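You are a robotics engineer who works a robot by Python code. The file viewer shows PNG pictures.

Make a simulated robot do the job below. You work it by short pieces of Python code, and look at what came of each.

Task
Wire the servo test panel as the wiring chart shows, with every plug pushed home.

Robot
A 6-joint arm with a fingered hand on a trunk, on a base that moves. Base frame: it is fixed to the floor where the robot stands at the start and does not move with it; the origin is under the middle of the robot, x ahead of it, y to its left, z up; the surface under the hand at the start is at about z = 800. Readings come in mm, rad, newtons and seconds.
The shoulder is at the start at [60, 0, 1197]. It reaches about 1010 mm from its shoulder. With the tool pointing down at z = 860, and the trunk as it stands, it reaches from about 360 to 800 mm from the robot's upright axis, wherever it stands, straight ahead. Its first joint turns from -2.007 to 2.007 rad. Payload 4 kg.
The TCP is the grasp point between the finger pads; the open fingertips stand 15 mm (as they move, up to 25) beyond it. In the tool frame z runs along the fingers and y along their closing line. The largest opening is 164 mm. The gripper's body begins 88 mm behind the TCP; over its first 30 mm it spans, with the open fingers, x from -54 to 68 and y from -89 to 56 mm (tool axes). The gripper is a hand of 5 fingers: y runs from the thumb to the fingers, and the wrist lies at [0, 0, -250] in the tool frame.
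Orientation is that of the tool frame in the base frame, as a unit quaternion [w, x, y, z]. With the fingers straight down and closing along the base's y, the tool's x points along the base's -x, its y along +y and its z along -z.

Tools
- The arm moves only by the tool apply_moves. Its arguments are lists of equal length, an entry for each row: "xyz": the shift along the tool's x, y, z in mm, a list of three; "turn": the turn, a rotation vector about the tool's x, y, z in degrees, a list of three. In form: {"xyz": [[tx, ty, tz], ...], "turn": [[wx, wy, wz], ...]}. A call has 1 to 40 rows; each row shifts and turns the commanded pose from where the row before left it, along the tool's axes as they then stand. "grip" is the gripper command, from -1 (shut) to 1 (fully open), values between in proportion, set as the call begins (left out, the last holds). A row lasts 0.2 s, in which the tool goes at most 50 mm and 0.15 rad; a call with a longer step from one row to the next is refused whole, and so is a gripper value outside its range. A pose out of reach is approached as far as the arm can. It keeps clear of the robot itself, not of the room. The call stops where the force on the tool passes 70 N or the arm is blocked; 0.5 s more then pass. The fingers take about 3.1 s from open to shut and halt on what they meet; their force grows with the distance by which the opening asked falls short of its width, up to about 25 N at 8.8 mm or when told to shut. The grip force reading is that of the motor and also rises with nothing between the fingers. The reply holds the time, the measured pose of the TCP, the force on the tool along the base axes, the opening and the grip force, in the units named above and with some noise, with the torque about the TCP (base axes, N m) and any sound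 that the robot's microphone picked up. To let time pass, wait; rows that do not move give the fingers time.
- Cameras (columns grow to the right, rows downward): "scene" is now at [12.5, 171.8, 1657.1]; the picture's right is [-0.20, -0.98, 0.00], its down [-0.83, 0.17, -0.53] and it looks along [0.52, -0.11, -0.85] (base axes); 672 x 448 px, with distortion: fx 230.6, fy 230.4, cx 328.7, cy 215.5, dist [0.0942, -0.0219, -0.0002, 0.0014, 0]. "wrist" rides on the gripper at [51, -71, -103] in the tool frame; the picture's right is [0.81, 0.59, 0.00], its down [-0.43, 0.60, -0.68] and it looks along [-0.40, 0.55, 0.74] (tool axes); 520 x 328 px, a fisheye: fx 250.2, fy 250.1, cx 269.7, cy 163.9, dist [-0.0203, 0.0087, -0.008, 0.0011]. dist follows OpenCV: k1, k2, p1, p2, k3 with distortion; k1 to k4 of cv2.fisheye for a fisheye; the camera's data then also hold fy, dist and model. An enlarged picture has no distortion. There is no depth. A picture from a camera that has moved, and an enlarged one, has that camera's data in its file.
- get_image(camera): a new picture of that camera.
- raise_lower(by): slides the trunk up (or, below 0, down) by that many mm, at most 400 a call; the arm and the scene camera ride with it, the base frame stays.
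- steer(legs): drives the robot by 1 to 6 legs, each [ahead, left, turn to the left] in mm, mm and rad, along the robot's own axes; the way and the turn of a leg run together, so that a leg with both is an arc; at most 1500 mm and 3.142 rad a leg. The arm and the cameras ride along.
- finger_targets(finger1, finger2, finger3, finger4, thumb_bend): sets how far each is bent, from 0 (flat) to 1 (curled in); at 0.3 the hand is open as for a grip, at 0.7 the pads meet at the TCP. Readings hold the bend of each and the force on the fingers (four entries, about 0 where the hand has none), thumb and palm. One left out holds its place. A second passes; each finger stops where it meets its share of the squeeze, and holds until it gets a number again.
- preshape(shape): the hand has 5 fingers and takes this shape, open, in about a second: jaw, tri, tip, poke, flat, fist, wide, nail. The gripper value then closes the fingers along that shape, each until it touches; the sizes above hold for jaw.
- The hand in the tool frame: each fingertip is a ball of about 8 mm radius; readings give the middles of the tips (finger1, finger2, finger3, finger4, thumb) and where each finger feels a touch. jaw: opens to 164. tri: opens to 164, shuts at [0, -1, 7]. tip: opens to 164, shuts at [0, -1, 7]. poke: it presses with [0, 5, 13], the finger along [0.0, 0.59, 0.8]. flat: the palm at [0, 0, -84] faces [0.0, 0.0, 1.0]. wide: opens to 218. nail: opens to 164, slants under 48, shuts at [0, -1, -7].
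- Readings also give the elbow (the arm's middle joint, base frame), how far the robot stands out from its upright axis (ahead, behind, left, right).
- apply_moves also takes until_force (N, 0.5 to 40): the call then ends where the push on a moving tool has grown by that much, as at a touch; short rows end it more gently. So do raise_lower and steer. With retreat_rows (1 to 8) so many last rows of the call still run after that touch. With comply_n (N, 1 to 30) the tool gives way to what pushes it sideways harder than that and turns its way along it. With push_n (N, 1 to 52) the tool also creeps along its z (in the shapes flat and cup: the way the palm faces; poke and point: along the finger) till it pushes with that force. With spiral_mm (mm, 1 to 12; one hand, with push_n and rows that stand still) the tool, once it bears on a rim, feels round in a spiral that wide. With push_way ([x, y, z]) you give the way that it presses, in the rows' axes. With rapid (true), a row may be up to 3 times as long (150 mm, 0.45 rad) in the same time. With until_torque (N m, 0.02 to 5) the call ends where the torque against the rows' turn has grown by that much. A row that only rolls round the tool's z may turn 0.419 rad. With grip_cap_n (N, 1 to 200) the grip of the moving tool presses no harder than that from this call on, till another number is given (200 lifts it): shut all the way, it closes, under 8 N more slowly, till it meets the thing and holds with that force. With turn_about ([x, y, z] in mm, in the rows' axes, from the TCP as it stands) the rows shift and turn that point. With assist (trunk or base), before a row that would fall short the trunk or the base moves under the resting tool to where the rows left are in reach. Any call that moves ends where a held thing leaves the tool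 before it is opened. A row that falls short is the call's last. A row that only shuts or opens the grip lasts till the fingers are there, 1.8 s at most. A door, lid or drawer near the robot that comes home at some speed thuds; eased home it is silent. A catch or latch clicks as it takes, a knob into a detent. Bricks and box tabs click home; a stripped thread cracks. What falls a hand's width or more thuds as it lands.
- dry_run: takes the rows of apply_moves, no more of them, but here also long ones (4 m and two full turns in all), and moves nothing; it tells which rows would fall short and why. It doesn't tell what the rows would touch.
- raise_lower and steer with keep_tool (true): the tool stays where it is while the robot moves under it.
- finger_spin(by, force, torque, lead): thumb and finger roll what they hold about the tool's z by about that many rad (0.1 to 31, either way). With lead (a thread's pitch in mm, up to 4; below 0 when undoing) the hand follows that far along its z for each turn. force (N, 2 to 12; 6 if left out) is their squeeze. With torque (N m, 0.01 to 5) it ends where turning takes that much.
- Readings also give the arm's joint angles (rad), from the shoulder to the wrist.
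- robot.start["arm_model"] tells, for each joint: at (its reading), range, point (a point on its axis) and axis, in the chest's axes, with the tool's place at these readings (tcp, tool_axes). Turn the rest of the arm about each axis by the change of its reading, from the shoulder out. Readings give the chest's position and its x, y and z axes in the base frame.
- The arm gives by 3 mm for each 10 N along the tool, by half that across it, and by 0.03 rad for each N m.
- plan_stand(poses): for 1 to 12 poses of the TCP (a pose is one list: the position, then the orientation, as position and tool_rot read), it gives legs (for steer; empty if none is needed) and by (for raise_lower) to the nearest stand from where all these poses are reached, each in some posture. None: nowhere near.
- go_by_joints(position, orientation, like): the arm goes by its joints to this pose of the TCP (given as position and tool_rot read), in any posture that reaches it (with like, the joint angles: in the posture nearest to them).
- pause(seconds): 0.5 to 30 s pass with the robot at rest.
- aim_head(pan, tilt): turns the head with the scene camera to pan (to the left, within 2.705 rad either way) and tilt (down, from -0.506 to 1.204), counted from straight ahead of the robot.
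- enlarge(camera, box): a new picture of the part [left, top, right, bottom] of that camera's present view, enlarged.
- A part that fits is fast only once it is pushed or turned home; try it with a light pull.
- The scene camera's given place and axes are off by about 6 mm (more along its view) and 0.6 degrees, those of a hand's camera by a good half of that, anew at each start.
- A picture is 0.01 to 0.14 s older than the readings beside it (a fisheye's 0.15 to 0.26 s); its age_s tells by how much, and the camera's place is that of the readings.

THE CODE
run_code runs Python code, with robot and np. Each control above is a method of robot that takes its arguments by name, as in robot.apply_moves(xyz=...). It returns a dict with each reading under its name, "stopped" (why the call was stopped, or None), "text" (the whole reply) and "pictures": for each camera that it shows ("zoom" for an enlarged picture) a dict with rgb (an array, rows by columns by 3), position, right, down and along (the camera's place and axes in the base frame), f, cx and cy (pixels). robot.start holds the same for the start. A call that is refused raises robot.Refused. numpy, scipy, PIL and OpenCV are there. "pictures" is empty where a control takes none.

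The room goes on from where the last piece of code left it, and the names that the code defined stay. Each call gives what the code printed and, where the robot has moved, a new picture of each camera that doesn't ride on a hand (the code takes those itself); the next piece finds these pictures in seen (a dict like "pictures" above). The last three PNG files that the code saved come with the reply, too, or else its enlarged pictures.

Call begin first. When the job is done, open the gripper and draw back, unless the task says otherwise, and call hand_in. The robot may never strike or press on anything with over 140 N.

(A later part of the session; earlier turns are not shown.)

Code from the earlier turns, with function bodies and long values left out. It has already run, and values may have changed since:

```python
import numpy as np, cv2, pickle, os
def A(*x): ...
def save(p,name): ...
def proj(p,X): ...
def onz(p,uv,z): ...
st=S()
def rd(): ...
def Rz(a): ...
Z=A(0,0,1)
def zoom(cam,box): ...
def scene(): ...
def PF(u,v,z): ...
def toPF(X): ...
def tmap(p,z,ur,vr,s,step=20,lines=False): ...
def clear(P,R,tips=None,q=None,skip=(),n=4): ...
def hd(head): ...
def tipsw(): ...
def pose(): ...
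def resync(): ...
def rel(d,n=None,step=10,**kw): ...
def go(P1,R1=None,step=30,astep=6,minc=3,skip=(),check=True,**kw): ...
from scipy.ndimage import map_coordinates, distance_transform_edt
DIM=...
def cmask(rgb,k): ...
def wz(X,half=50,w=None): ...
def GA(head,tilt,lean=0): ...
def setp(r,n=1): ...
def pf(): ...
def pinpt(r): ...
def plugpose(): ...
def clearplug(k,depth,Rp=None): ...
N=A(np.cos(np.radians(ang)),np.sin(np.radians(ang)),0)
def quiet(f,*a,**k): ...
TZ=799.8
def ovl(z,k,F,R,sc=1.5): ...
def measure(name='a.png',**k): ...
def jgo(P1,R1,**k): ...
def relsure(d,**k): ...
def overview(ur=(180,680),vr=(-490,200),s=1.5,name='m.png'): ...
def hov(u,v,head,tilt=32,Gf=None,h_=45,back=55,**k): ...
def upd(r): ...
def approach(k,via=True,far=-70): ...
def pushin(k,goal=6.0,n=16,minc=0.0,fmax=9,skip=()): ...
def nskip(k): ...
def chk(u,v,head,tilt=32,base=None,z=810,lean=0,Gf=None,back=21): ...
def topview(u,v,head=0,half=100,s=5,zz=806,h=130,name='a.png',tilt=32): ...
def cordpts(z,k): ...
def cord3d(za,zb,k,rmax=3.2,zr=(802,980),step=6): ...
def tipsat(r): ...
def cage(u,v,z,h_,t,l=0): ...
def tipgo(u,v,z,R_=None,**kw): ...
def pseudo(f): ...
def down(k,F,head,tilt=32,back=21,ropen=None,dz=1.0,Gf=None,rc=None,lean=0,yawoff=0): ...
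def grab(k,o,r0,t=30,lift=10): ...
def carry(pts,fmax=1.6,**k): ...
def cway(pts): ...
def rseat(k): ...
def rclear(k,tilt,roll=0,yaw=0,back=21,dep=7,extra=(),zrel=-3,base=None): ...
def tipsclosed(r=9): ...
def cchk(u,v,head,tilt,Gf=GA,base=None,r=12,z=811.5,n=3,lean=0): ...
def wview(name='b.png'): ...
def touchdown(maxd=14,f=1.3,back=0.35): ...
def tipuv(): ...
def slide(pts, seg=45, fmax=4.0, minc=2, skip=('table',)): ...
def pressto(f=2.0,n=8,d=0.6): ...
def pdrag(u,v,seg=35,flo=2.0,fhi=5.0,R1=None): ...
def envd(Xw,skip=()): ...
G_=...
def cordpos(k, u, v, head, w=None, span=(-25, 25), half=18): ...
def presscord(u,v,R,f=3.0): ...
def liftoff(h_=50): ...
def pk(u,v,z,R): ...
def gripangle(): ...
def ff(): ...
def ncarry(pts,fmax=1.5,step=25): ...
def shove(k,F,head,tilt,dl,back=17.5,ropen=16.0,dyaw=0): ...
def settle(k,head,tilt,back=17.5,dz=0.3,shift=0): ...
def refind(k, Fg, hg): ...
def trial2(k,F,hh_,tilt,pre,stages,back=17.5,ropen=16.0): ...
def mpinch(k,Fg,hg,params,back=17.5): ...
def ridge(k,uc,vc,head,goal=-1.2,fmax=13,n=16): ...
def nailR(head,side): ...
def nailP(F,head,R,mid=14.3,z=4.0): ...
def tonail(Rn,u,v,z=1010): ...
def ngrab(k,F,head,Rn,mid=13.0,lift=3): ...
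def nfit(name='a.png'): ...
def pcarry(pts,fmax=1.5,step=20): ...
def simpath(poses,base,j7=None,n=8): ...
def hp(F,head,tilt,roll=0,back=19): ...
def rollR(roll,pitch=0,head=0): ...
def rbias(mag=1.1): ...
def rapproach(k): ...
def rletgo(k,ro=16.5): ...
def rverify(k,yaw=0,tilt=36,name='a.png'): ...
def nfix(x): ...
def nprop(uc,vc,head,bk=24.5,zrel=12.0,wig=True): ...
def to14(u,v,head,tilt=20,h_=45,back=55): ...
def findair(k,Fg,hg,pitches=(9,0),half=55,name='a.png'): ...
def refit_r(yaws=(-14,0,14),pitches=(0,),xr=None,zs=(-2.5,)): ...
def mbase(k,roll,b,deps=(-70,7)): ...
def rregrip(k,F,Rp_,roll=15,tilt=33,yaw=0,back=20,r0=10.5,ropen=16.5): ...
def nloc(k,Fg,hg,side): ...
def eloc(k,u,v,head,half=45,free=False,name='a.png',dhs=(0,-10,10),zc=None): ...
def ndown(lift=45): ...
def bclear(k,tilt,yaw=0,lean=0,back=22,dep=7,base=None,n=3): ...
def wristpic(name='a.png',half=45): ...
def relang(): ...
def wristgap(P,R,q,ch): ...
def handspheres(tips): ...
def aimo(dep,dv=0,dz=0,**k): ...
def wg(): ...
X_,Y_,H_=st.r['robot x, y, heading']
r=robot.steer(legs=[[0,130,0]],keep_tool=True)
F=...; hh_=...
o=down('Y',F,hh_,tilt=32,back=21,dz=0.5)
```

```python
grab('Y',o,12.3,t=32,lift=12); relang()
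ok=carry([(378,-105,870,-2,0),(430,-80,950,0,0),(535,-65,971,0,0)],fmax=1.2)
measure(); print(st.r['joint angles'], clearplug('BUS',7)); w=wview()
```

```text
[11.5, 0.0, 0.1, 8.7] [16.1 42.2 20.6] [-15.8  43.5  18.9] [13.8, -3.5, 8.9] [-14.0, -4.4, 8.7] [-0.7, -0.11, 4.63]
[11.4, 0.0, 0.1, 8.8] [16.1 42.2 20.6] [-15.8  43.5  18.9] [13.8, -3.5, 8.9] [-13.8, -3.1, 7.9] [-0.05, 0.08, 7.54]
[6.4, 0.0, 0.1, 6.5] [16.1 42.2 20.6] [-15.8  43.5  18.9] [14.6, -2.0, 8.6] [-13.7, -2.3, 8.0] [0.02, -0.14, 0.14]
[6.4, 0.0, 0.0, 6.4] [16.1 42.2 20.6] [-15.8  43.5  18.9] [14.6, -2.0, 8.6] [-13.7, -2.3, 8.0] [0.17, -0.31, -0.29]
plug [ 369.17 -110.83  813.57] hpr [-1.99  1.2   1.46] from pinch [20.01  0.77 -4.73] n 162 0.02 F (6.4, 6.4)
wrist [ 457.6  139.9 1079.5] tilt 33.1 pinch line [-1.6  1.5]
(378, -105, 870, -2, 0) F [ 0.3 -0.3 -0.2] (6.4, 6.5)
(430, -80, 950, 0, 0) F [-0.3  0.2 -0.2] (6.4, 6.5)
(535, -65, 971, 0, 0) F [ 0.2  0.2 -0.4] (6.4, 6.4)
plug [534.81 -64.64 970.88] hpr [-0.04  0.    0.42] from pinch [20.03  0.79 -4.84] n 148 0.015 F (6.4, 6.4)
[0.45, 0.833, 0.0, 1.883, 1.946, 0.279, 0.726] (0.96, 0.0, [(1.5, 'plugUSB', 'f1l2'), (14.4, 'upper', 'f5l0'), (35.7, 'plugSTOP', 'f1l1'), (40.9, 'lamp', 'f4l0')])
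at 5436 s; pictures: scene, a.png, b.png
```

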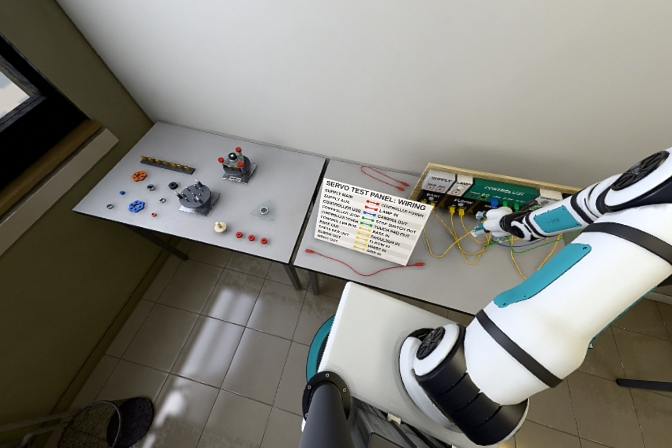

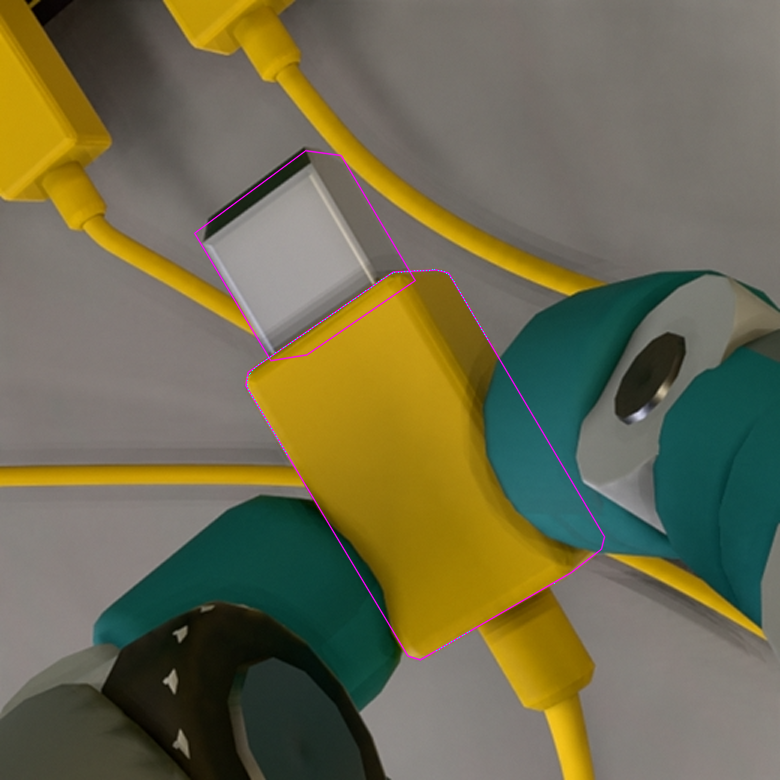

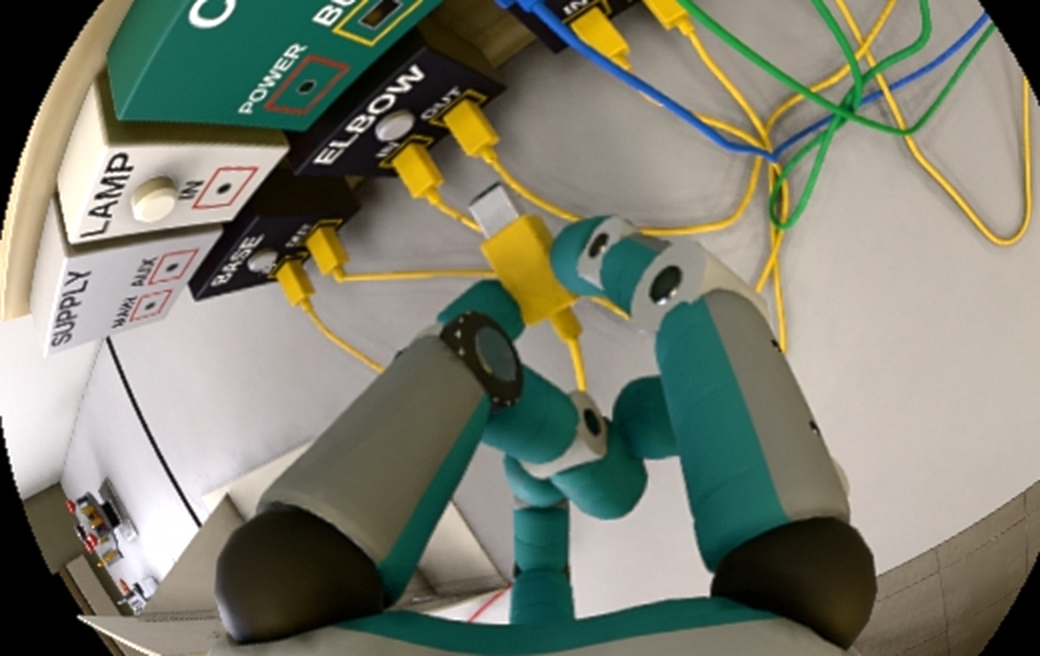

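```python
approach('BUS',via=False); print(clear(*pose())[:3],st.r['touch'])
out=pushin('BUS',goal=5.3,n=13,skip=nskip('BUS'),minc=1.0)
print(clear(*pose())[:3],st.r['finger forces'],st.r['touch'])
save(ovl(st.z,st.k,*plugpose()),'a.png')
```

```text
sight [ 0.49 -0.89 -0.13] rms 0.06 MAIN AUX LAMP POWER BUS
at -3 gap 14.9 tip [-2.57  1.13 -2.29] hpr [ 1.06 -1.22  5.89] pinch [20.06  0.81 -5.02] F [ 0.01 -0.02 -0.51] (6.4, 6.4) face q36 0.1 1.1
[(-0.5, 'plugUSB', 'f1l2'), (24.0, 'upper', 'f5l0'), (31.7, 'plugSTOP', 'f1l1')] [[7.9, -1.7, 8.9], None, None, [-9.2, -2.1, 8.4], None]
BAD FIT 0 0.035
gap 14.8 tip[ 1.29 -2.33] hpr[ 1.2 -1.3  6.5] x20.1 z-5.1 F[ 0.  -0.1 -0. ] 
gap 12.9 tip[ 0.68 -2.18] hpr[ 1.2 -1.5  7.1] x20.1 z-5.1 F[-0.   0.4  0.1] 
gap 11.9 tip[ 0.4 -1.6] hpr[ 0.6 -2.3  6.9] x19.9 z-4.9 F[ 0.  -0.1  0.2] 
gap 10.9 tip[ 0.26 -0.78] hpr[ 0.9 -4.1  6. ] x20.8 z-4.4 F[-1.2  0.3  0.4] 
gap 10.9 tip[-0.18  0.01] hpr[ 0.3 -3.7  6.3] x20.1 z-4.4 F[-3.3  0.1  0.6] 
gap 10.5 tip[ 0.05 -0.43] hpr[-0.5 -1.9  6.2] x19.5 z-4.8 F[-3.8 -0.6  1.1] 
gap 10.6 tip[-0.28  0.21] hpr[-0.5 -1.9  6.1] x19.9 z-3.8 F[-4.8 -0.2  1. ] 
gap 10.5 tip[-0.14  0.02] hpr[ 0.2 -0.8  5.4] x19.9 z-3.8 F[-6.8  0.4  1.5] 
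gap 10.4 tip[ 0.41 -0.32] hpr[0.5 0.1 5.1] x19.2 z-4.4 F[-7.   0.   0.6] 
gap 10.4 tip[-0.04 -0.38] hpr[0.3 0.2 3.3] x17.4 z-3.6 F[-7.6 -0.3  1.3] 
gap 6.4 tip[ 1.33 -0.47] hpr[0.3 0.2 3.3] x5.8 z-11.6 F[-1.4 -0.2 -0.3] (1.7, 'upper', 'f1l2')
slip 11
Traceback (most recent call last):
  File "code562", line 3, in <module>
    print(clear(*pose())[:3],st.r['finger forces'],st.r['touch'])
                                                   ~~~~^^^^^^^^^
KeyError: 'touch'
at 5453 s; pictures: scene, 11575_zoom.png, 11580_zoom.png, 11585_zoom.png
```

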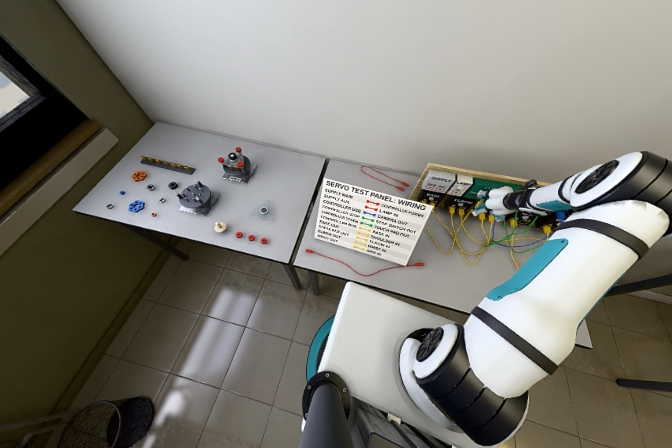

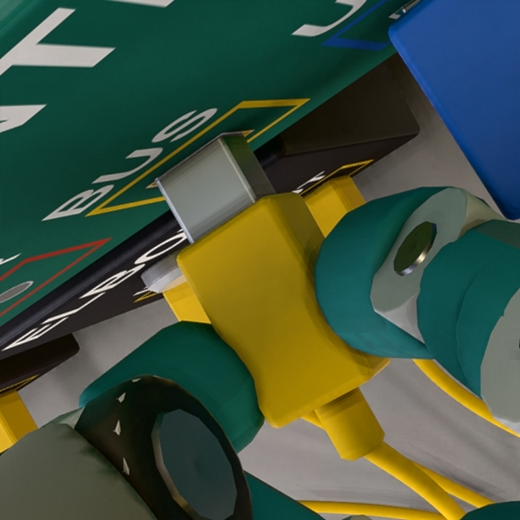

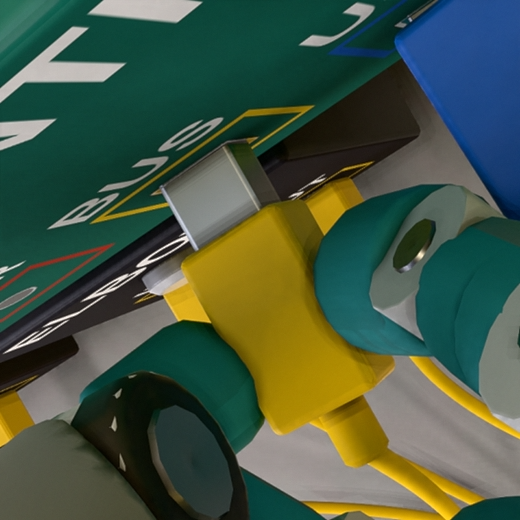

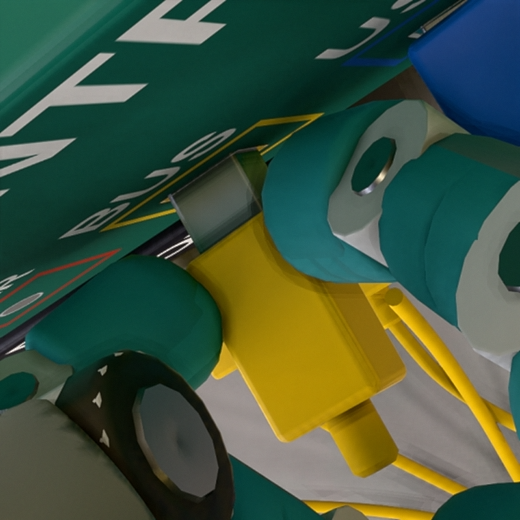

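```python
w=wview(); print(st.r['finger forces'],st.r['mean force'])
zz=wz(st.T-N*15,60); save(zz['rgb'],'a.png')
```

```text
[0.0, 0.1, 0.0, 0.0, 0.0, 0.1] [-1.39, -0.38, -0.27]
at 5454 s; pictures: b.png, a.png
```

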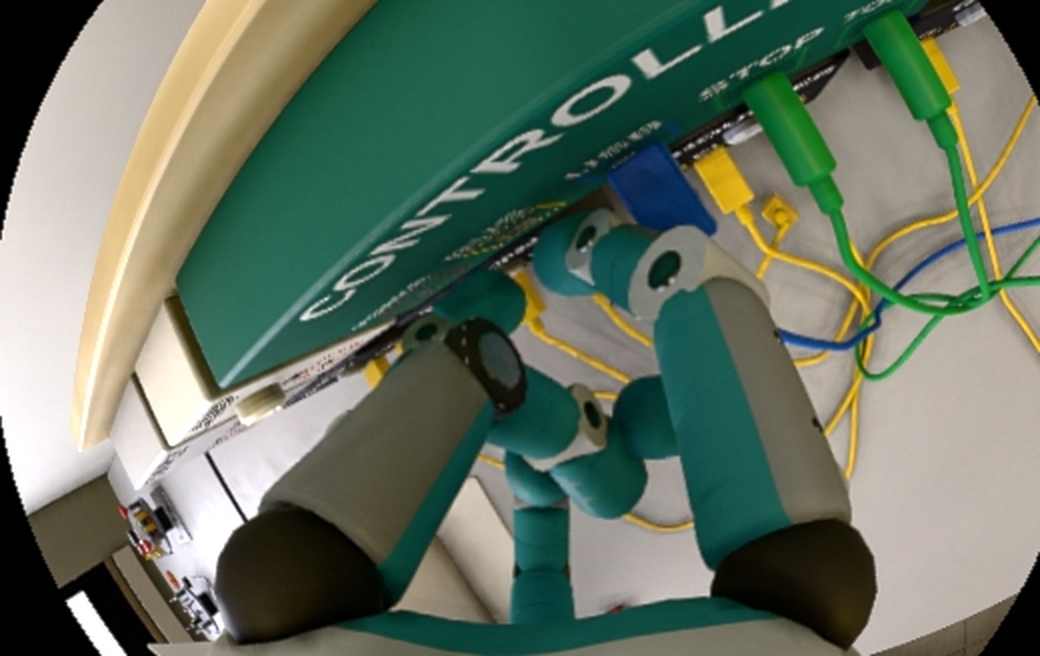

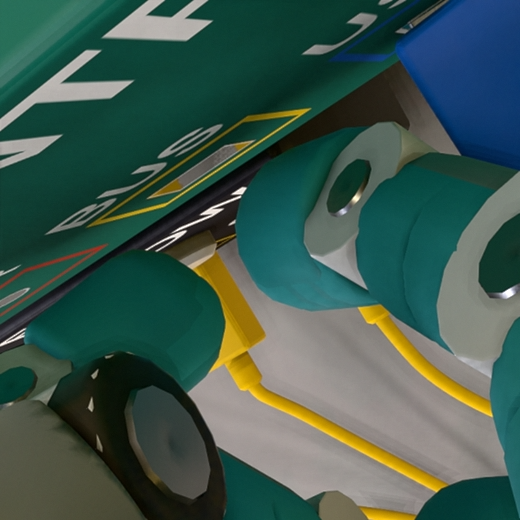

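```python
rd(); print(st.r['mean force'])
relsure(-N*40+Z*5,step=5); rd(); resync(); setp(19)
go(PF(470,-110,985),GA(5,32)); rd()
w=wview()
z=topview(540,-90,head=5,half=100,s=5,h=170,tilt=32)
```

```text
[-0.33, 0.42, 0.21]
at 5461 s; pictures: scene, b.png, a.png
```

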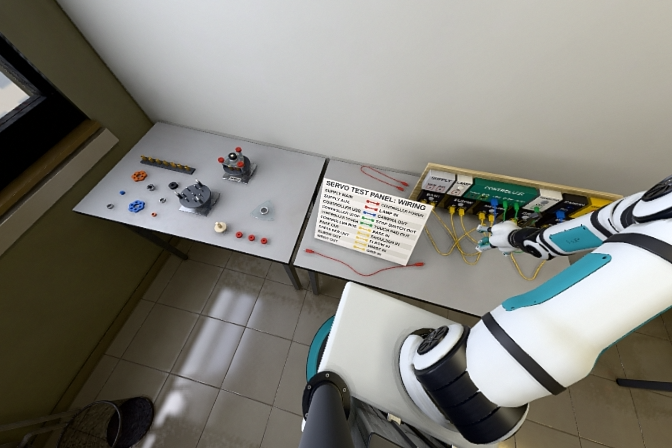

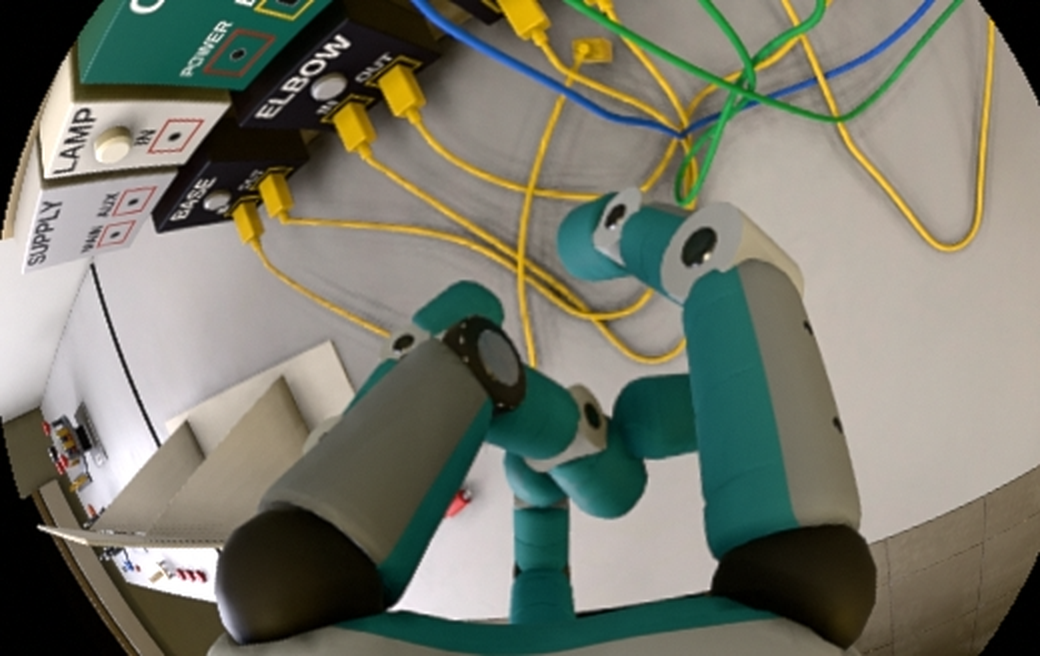

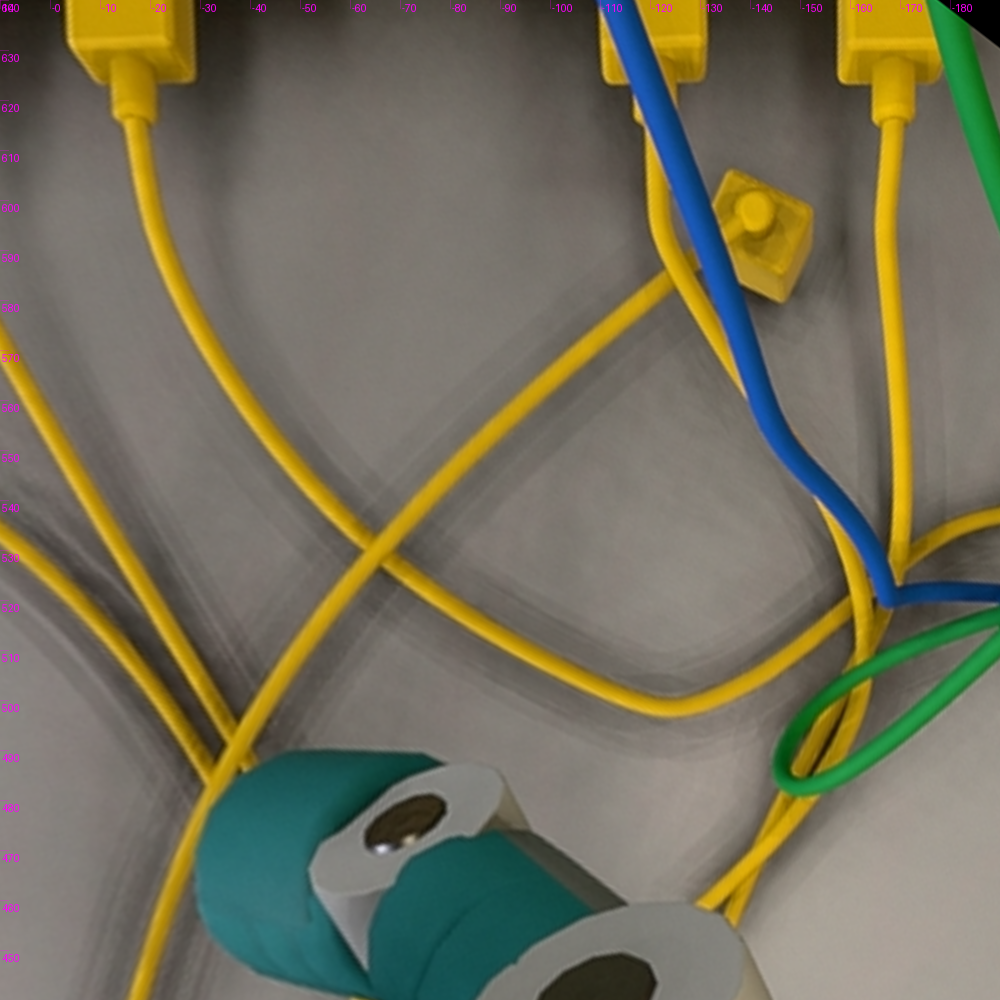

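```python
for f_ in (cordpts,cord3d,cage,tipsat,G_,cway,tipgo,tipsclosed):
    print(f_.__name__,':',pseudo(f_)); print('---')
```

```text
cordpts :   cmask z 'rgb' [] k ()2 .astype|self np .uint8 ()1 =>m distance_transform_edt m ()1 =>dt cv2 .dilate|self dt .astype|self np .float32 ()1 np .ones|self (3, 3) np .uint8 ()2 ()2 =>mx np .nonzero|self dt, mx 0.01 - >= dt 1.2 > & ()1 unpack_s =>yy, xx np .stack|self xx, yy lis2 1 ()2 .astype|self float ()1 dt, yy xx tup2 [] tup2 ret 
---
cord3d :   swap
  cordpts za, k ()2 unpack_s =>pa, da cordpts zb, k ()2 unpack_s =>pb, db lis0 =>out 0 ('cKDTree',) import_n import_f =>cKDTree cKDTree pb ()1 =>T
  pa None None step sli3 [] get_iter for_iter =>p end_for
  np .arange|self zr 0 [] zr 1 [] 0.5 ()3 =>zs np .array|self zr 0 [] zr 1 [] tup2 get_iter t swap lis0 swap get_iter for_iter =>t onz za, p t ()3 list_app J end_for swap =>t ()1 =>X X 0 [] X 1 [] X 0 [] - zs, zr 0 [] - zr 1 [] zr 0 [] - / None None sli2 None tup2 [] * + =>XX swap =>t reraise
  T .query|self proj zb XX ()2 ()1 unpack_s =>d =>_ d .argmin|self ()0 =>j
  d j [] 2 bool(<) JT J out .append|self toPF XX j [] ()1 ()1 J
  np .array|self out ()1 ret 
---
cage :   GA h_, t l ()3 =>R PF u, v z ()3 R pinpt 8 ()1 @ - R tup2 ret 
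---
tipsat :   edir 1 ()1 r * Z 7 * + A 16.6 21.5 -31.3 ()3 A -16.8 22.1 -31.7 ()3 edir 4 ()1 r * Z 7 * + A -0.6 28.3 -40.8 ()3 lis5 ret 
---
GB :   Rz ang head + ()1 Rx lean ()1 @ Ry tilt neg ()1 @ RD @ Rz 90 ()1 @ ret 
---
cway :   swap
  pose ()0 lis1 pts get_iter u v z h_ t swap lis0 swap get_iter for_iter unpack_s =>u, v =>z, h_ =>t cage u, v z, h_ t ()5 list_app J end_for swap =>t =>h_ =>z =>v =>u + ret  swap =>t =>h_ =>z =>v =>u reraise
---
tipgo :   R_ JNN R J R_ =>R_ go PF u, v z ()3 R_ POKE @ - R_ tup2 map0 kw dict_mer ()1 ret 
---
tipsclosed :   r 0.95 * r neg 0.31 * 6.5 lis3 lis0 (16.3, 22.4, -32.5) list_ext lis0 (-15.8, 22.3, -32.1) list_ext r neg 0.95 * r neg 0.31 * 6.5 lis3 lis0 (-0.1, 27.9, -39.8) list_ext lis5 ret 
---
at 5461 s; pictures: none, as the robot has not moved
```

```python
ZS=[]
for p,h_ in (((430,-70,950),5),((400,10,950),10),((470,-150,950),45)):
    jgo(PF(*p),GA(h_,25)); rd()
    zz=wz(PF(500,-40,815),110); ZS.append(zz)
save(np.hstack([cv2.resize(z_['rgb'],(430,430)) for z_ in ZS]),'a.png')
save(np.hstack([tmap(z_,802,(380,620),(-160,80),1.8,20,False) for z_ in ZS]),'b.png')
```

```text
at 5467 s; pictures: scene, a.png, b.png
```

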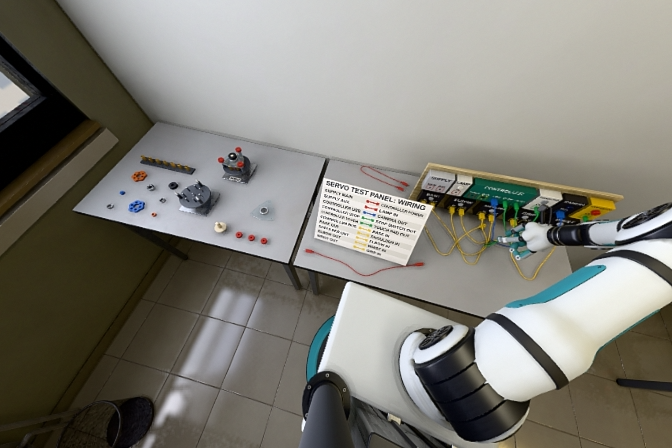

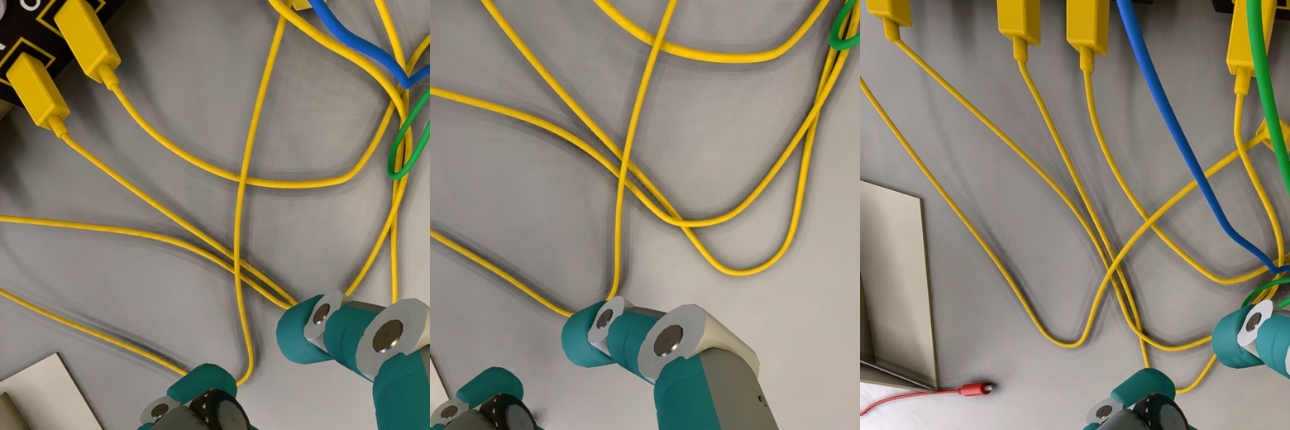

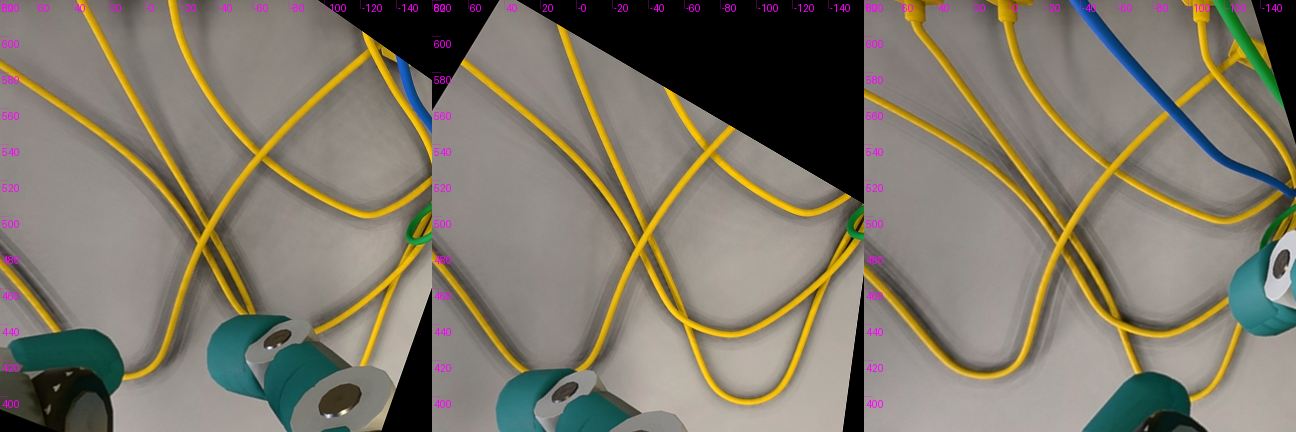

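```python
jgo(PF(420,-60,980),GA(100,10)); jgo(PF(490,-30,930),GA(158,8)); go(PF(495,-25,890),GA(158,8)); rd()
cu,cv,ch_=cordpos('Y',450,-15,160,span=(-14,14),half=12)
w=wview()
```

```text
cord [446.3 -25.1] 154.4 11
at 5473 s; pictures: scene, b.png
```

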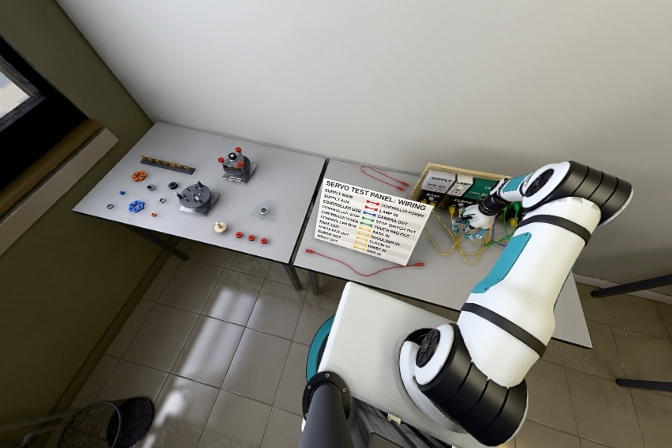

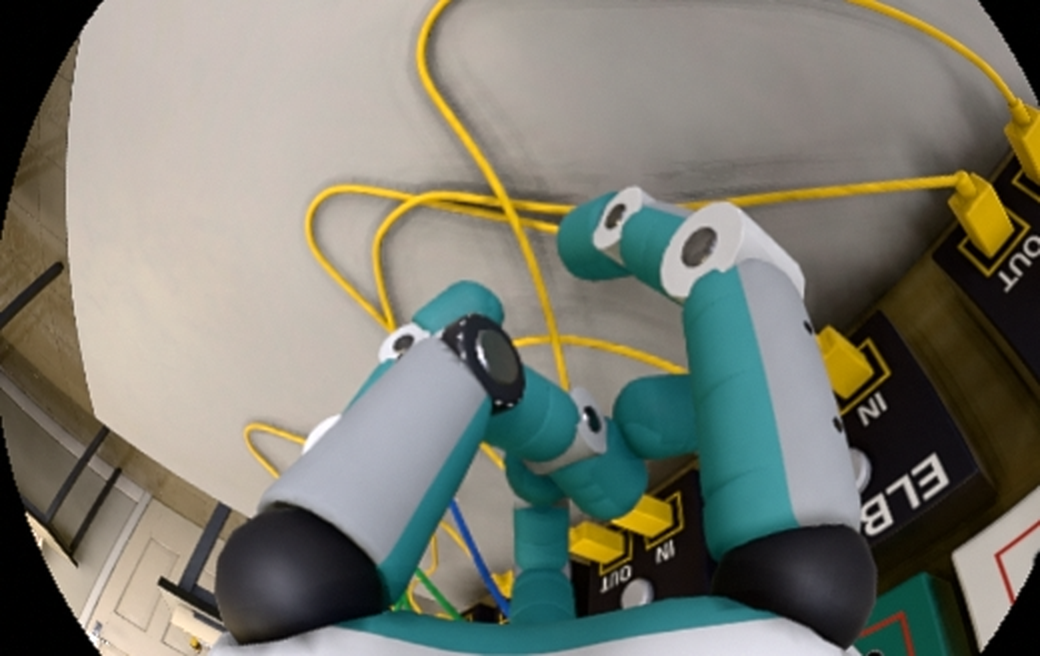

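```python
zz=wz(PF(455,-20,803),110)
save(np.hstack([tmap(z_,802,(380,540),(-100,60),3.6,10,False) for z_ in (ZS[2],zz)]),'a.png')
print([np.round(toPF(z_['position'])) for z_ in ZS+[zz]])
```

```text
[array([ 457., -119., 1072.]), array([ 431.,  -37., 1072.]), array([ 523., -170., 1072.]), array([ 461.,   44., 1000.])]
at 5473 s; pictures: a.png
```

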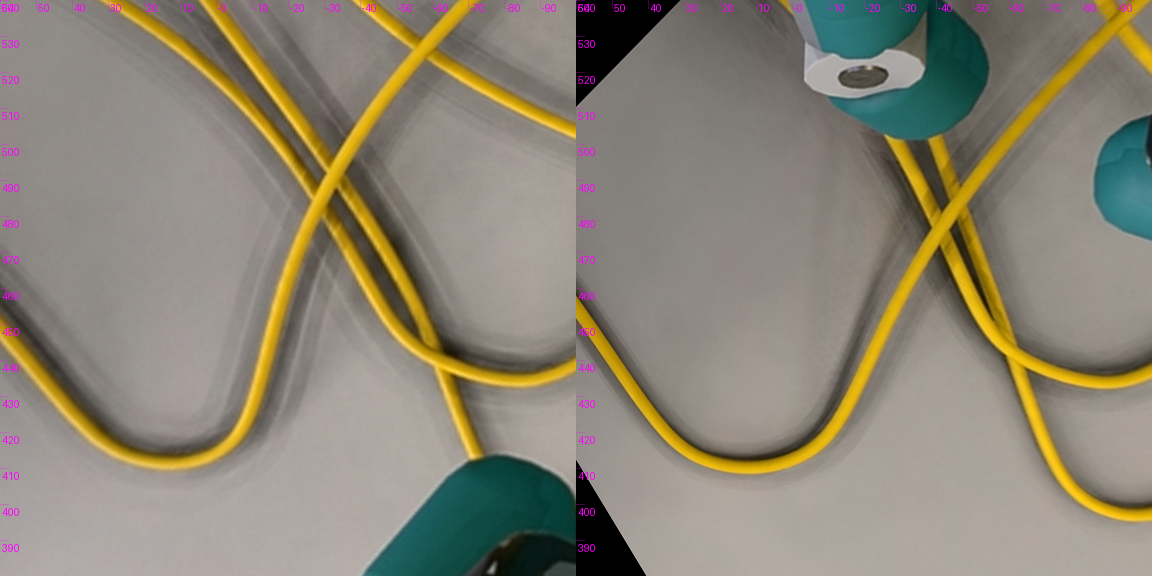

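```python
def cordsec(views,k,X0,head,lat=8,zr=8):
    dts=[distance_transform_edt(cmask(z_['rgb'],k)) for z_ in views]
    b=np.cross(Z,hd(head)); ls=np.arange(-lat,lat,0.25); zs=np.arange(-zr,zr,0.25)
    XX=A(X0)+ls[:,None,None]*b+zs[None,:,None]*Z; S=np.zeros(XX.shape[:2]); M=np.full(XX.shape[:2],9.)
    for z_,dt in zip(views,dts):
        uv=proj(z_,XX); val=map_coordinates(dt,[uv[...,1],uv[...,0]],order=1)*np.linalg.norm(A(X0)-z_['position'])/z_['f']
        S+=np.minimum(val,1.8); M=np.minimum(M,val)
    i,j=np.unravel_index((S+2*np.minimum(M,1.8)).argmax(),S.shape)
    return toPF(XX[i,j]),round(float(M[i,j]),2)
V=ZS+[zz]
for u,v,z_,h_ in ((450,-21,813,-20),(465,-28,817,-25),(500,-47,825,-33),(510,-54,827,-37),(520,-62,830,-40),(540,-80,833,-45)):
    print(cordsec(V,'Y',PF(u,v,z_),h_))
print(cordsec(V,'Y',PF(505,-28,813),150,6,6),cordsec(V,'Y',PF(515,-85,810),120,8,8))
```

```text
(array([449.74, -21.7 , 812.  ]), 1.35)
(array([464.89, -28.23, 816.5 ]), 1.3)
(array([498.77, -48.89, 827.25]), 1.6)
(array([508.35, -56.2 , 830.5 ]), 1.41)
(array([517.91, -64.49, 833.5 ]), 1.47)
(array([538.94, -81.06, 827.5 ]), 0.0)
(array([502.12, -32.98, 813.25]), 0.0) (array([518.46, -83.  , 817.75]), 0.0)
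at 5473 s; pictures: none, as the robot has not moved
```

```python
setp(14.5); Rc=GA(141,5)
def cp(u,v,z,h_=141,t=5):
    R=GA(h_,t); return PF(u,v,z)-R@pinpt(9.5),R
go(*cp(500,-50,885)); go(*cp(506,-54.3,850),step=6); rd(); resync()
z1=wz(PF(506,-54.3,830),45)
print(cordsec(V+[z1],'Y',PF(506,-54.3,829.7),-38))
go(*cp(506,-54.3,828.5),step=4,minc=3); rd()
z2=wz(PF(506,-54.3,830),45); save(np.hstack([z1['rgb'],z2['rgb']]),'a.png')
print(cordsec(V+[z1,z2],'Y',PF(506,-54.3,829.7),-38),st.r['finger forces'],[np.round(toPF(t),1) for t in tipsw()[0:4:3]])
```

```text
(array([506. , -54.3, 830.2]), 1.51)
(array([506.  , -54.3 , 829.95]), 1.5) [0.0, 0.0, 0.1, 0.0, 0.0, 0.1] [array([514. , -41.6, 829.4]), array([494.7, -65.3, 829.7])]
at 5480 s; pictures: scene, a.png
```

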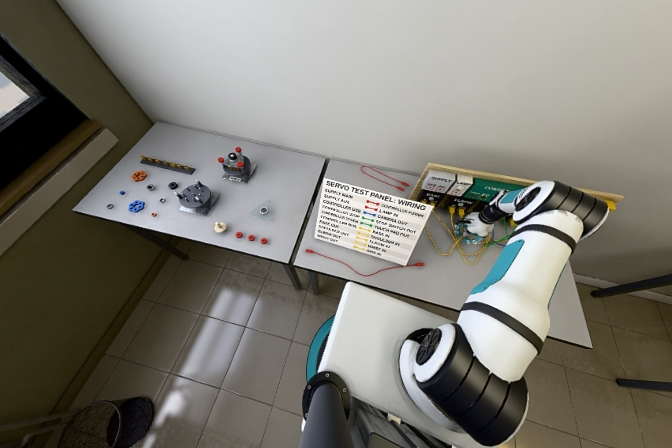

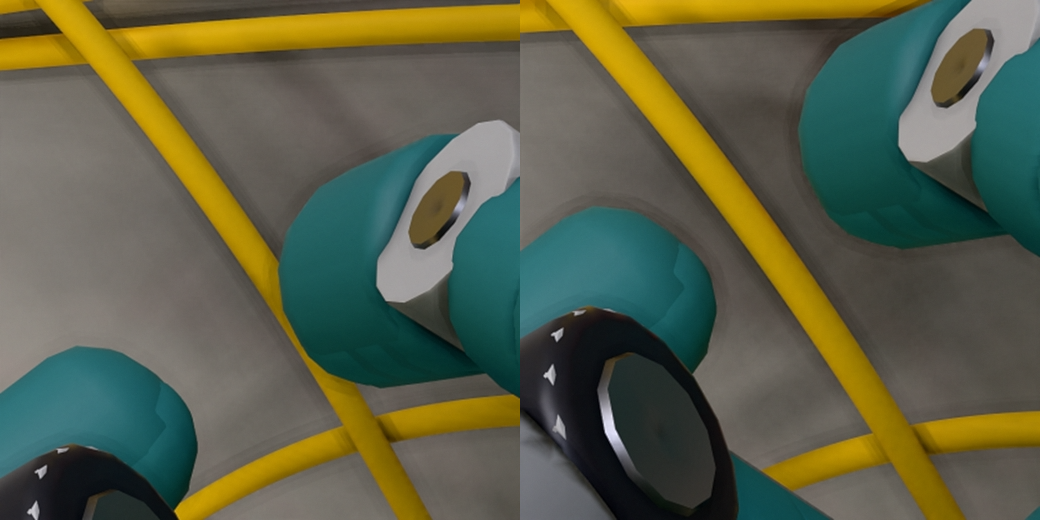

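```python
relsure(-Z*1.0,n=2,filt=0); setp(6.0); rd(); print(pf(),st.r.get('touch'))
z1=wz(PF(506,-54.3,830),45)
relsure(Z*15-N*3,step=4); rd(); print(pf(),st.r['mean force'])
z2=wz(PF(503,-54.3,844),45); save(np.hstack([z1['rgb'],z2['rgb']]),'a.png')
```

```text
(0.0, 0.0) None
(0.1, 0.0) [0.23, 0.29, 0.18]
at 5483 s; pictures: scene, a.png
```

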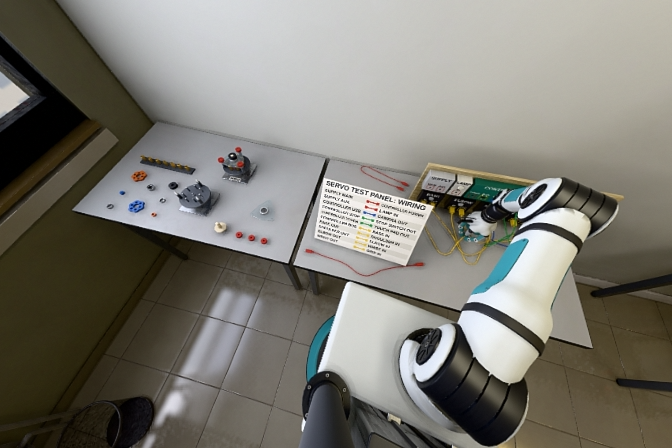

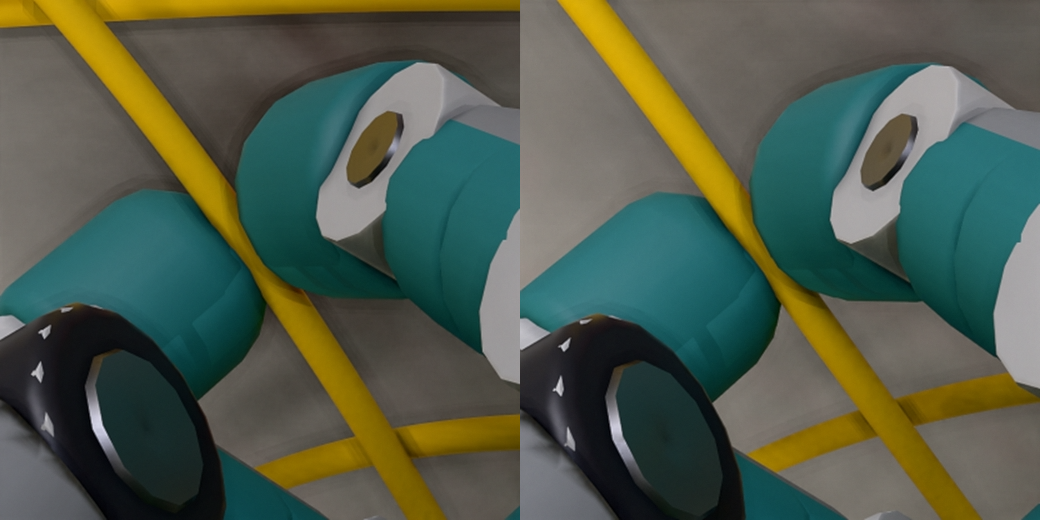

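```python
for p in ((470,-35,852),(430,-15,865),(395,0,880)):
    go(*cp(*p),step=8); rd(); print(p,np.round(toPF(st.r['mean force']),1),pf())
w=wview()
```

```text
(470, -35, 852) [-0.1  0.4 -0.1] (0.0, 0.0)
(430, -15, 865) [ 0.3 -0.1 -0.1] (0.0, 0.0)
(395, 0, 880) [ 0.3 -0.7  0.3] (0.1, 0.0)
at 5489 s; pictures: scene, b.png
```

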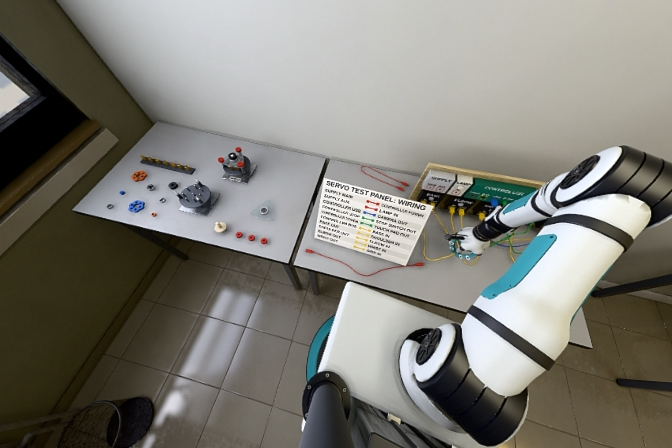

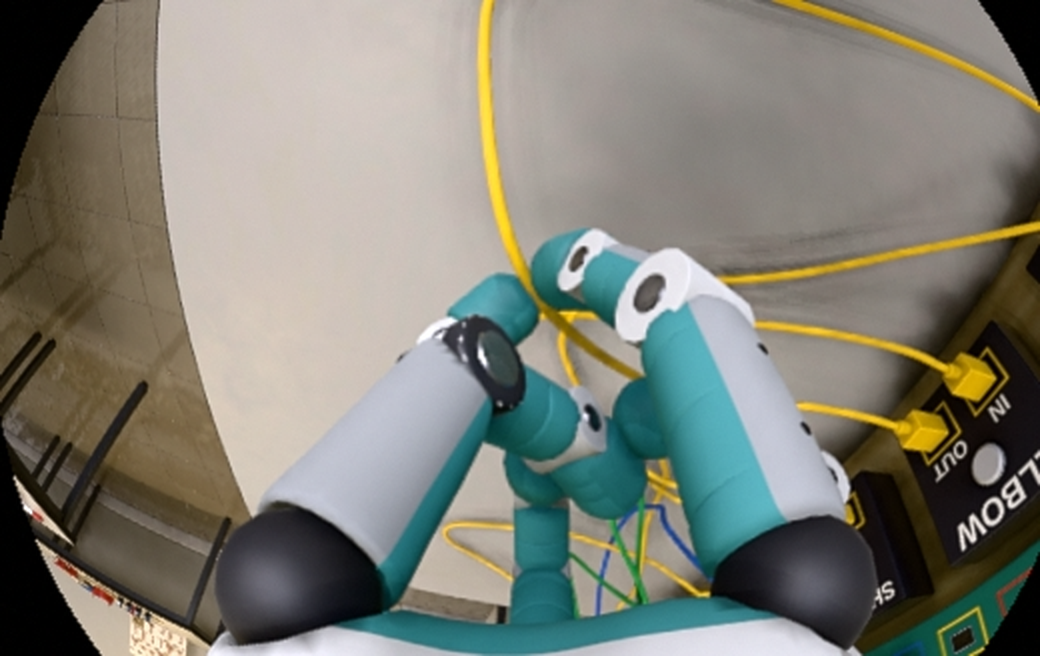

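```python
for p in ((385,0,920),(375,0,960),(360,0,1000)):
    go(*cp(*p),step=8); rd(); print(p,np.round(toPF(st.r['mean force']),1),pf())
w=wview()
z=overview(ur=(250,660),vr=(-300,250),s=1.8)
```

```text
(385, 0, 920) [-0.  -0.  -0.2] (0.0, 0.1)
(375, 0, 960) [-0.2 -0.1 -0.3] (0.1, 0.0)
(360, 0, 1000) [-0.1 -0.2  0. ] (0.1, 0.0)
at 5496 s; pictures: scene, b.png, m.png
```

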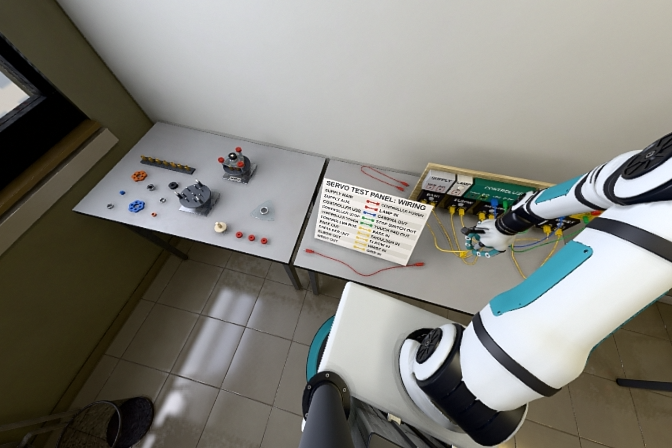

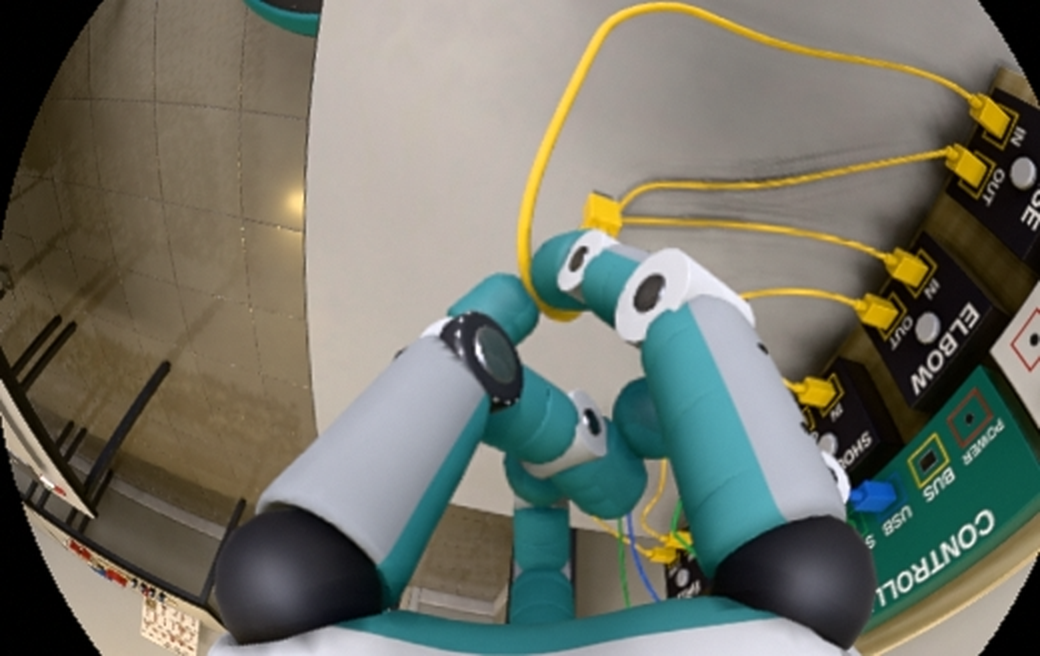

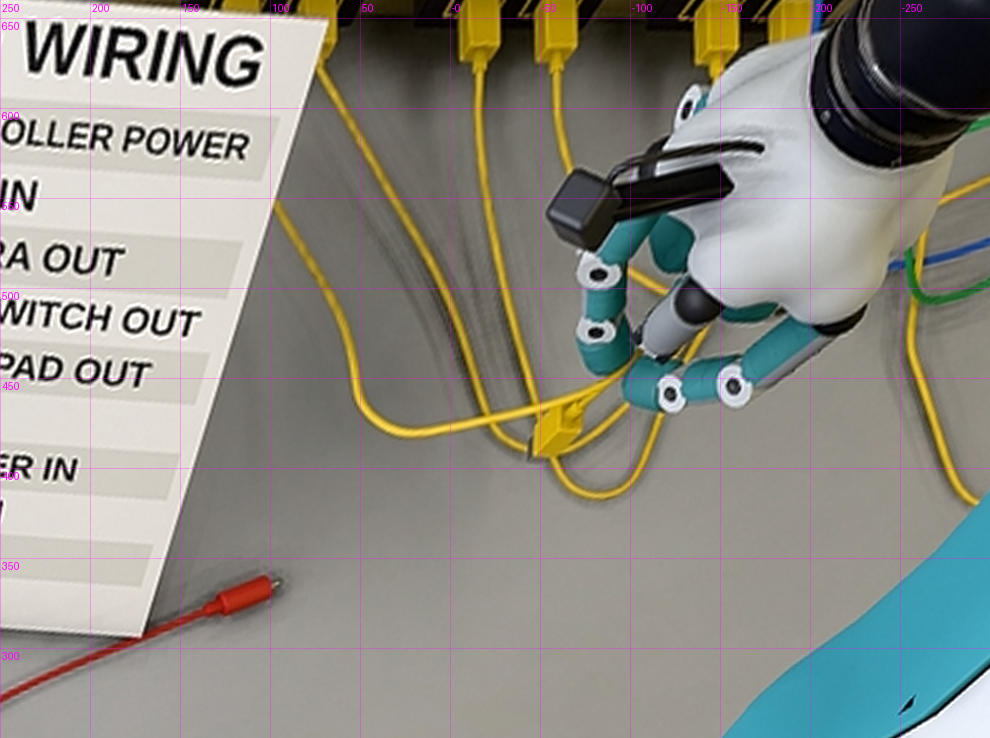

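```python
go(*cp(310,-55,1000),step=8); robot.pause(seconds=2); rd()
Xg=PF(322,-65,870)
sc=scene(); uv=proj(sc,Xg); za=zoom('scene',[uv[0]-24,uv[1]-16,uv[0]+24,uv[1]+16]); zb=wz(Xg,45)
save(np.hstack([za['rgb'][:440,:672],zb['rgb'][:440]]),'a.png')
```

```text
at 5501 s; pictures: scene, a.png
```

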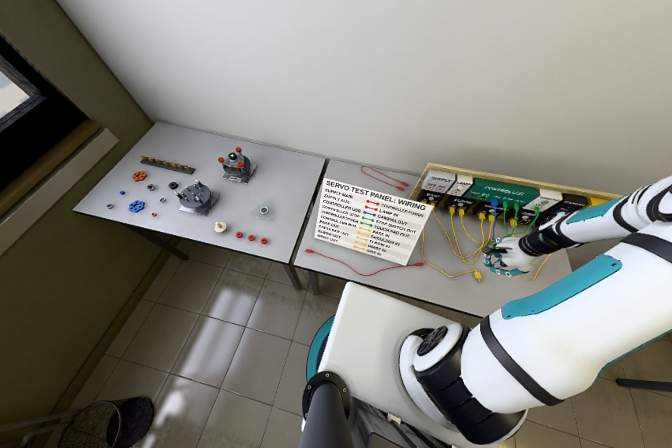

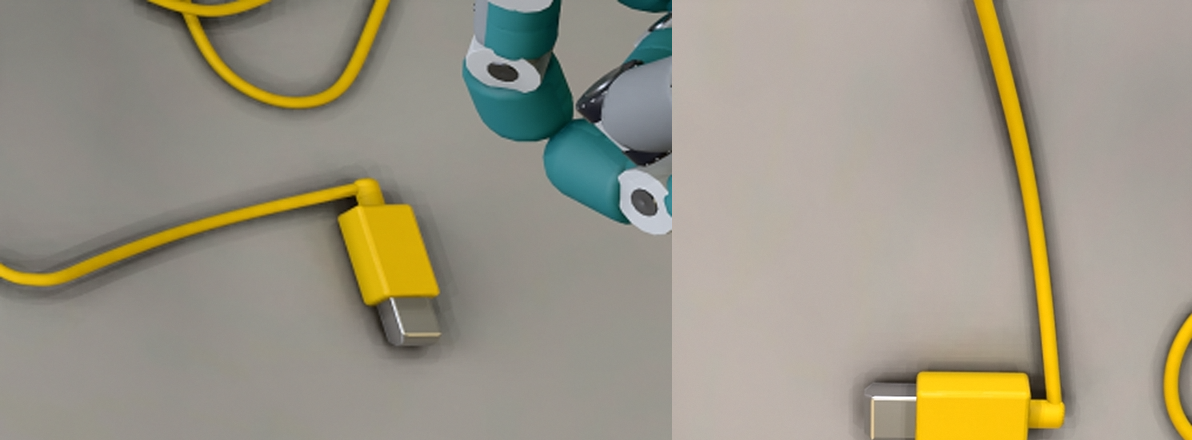

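```python
setp(19)
X=onz(zb,(917-672,400),TZ+12); print(toPF(X)); X2=onz(zb,(1030-672,400),TZ+12); d=toPF(X-X2); hg=np.degrees(np.arctan2(d[1],d[0])); print(hg)
u_,v_=toPF(X)[:2]
print(chk(u_,v_,hg,tilt=32))
hov(u_,v_,hg,tilt=32)
F,hh_,Rq=eloc('Y',u_,v_,hg,half=55)
print(st.r['joint angles'],DIM['B'])
```

```text
[ 335.46 -116.85  811.8 ]
-163.45126718940313
(0.39, array([ 0.37,  1.43,  0.  ,  1.16, -0.44,  1.03, -0.44]), [(0.0, 'table', 'f2l1'), (64.8, 'plugUSB', 'wrist'), (80.2, 'plugSTOP', 'wrist')])
eloc [ 336.  -123.2  804.7] [-164.3   -0.     0.2] 254 0.027
[0.333, 1.358, 0.0, 1.136, -0.398, 1.115, -0.457] {'L': 27.95, 'W': 16.85, 'H': 12.9, 'Lm': 8.5, 'Wm': 12, 'Hm': 4.5, 'round': False}
at 5506 s; pictures: scene, a.png
```

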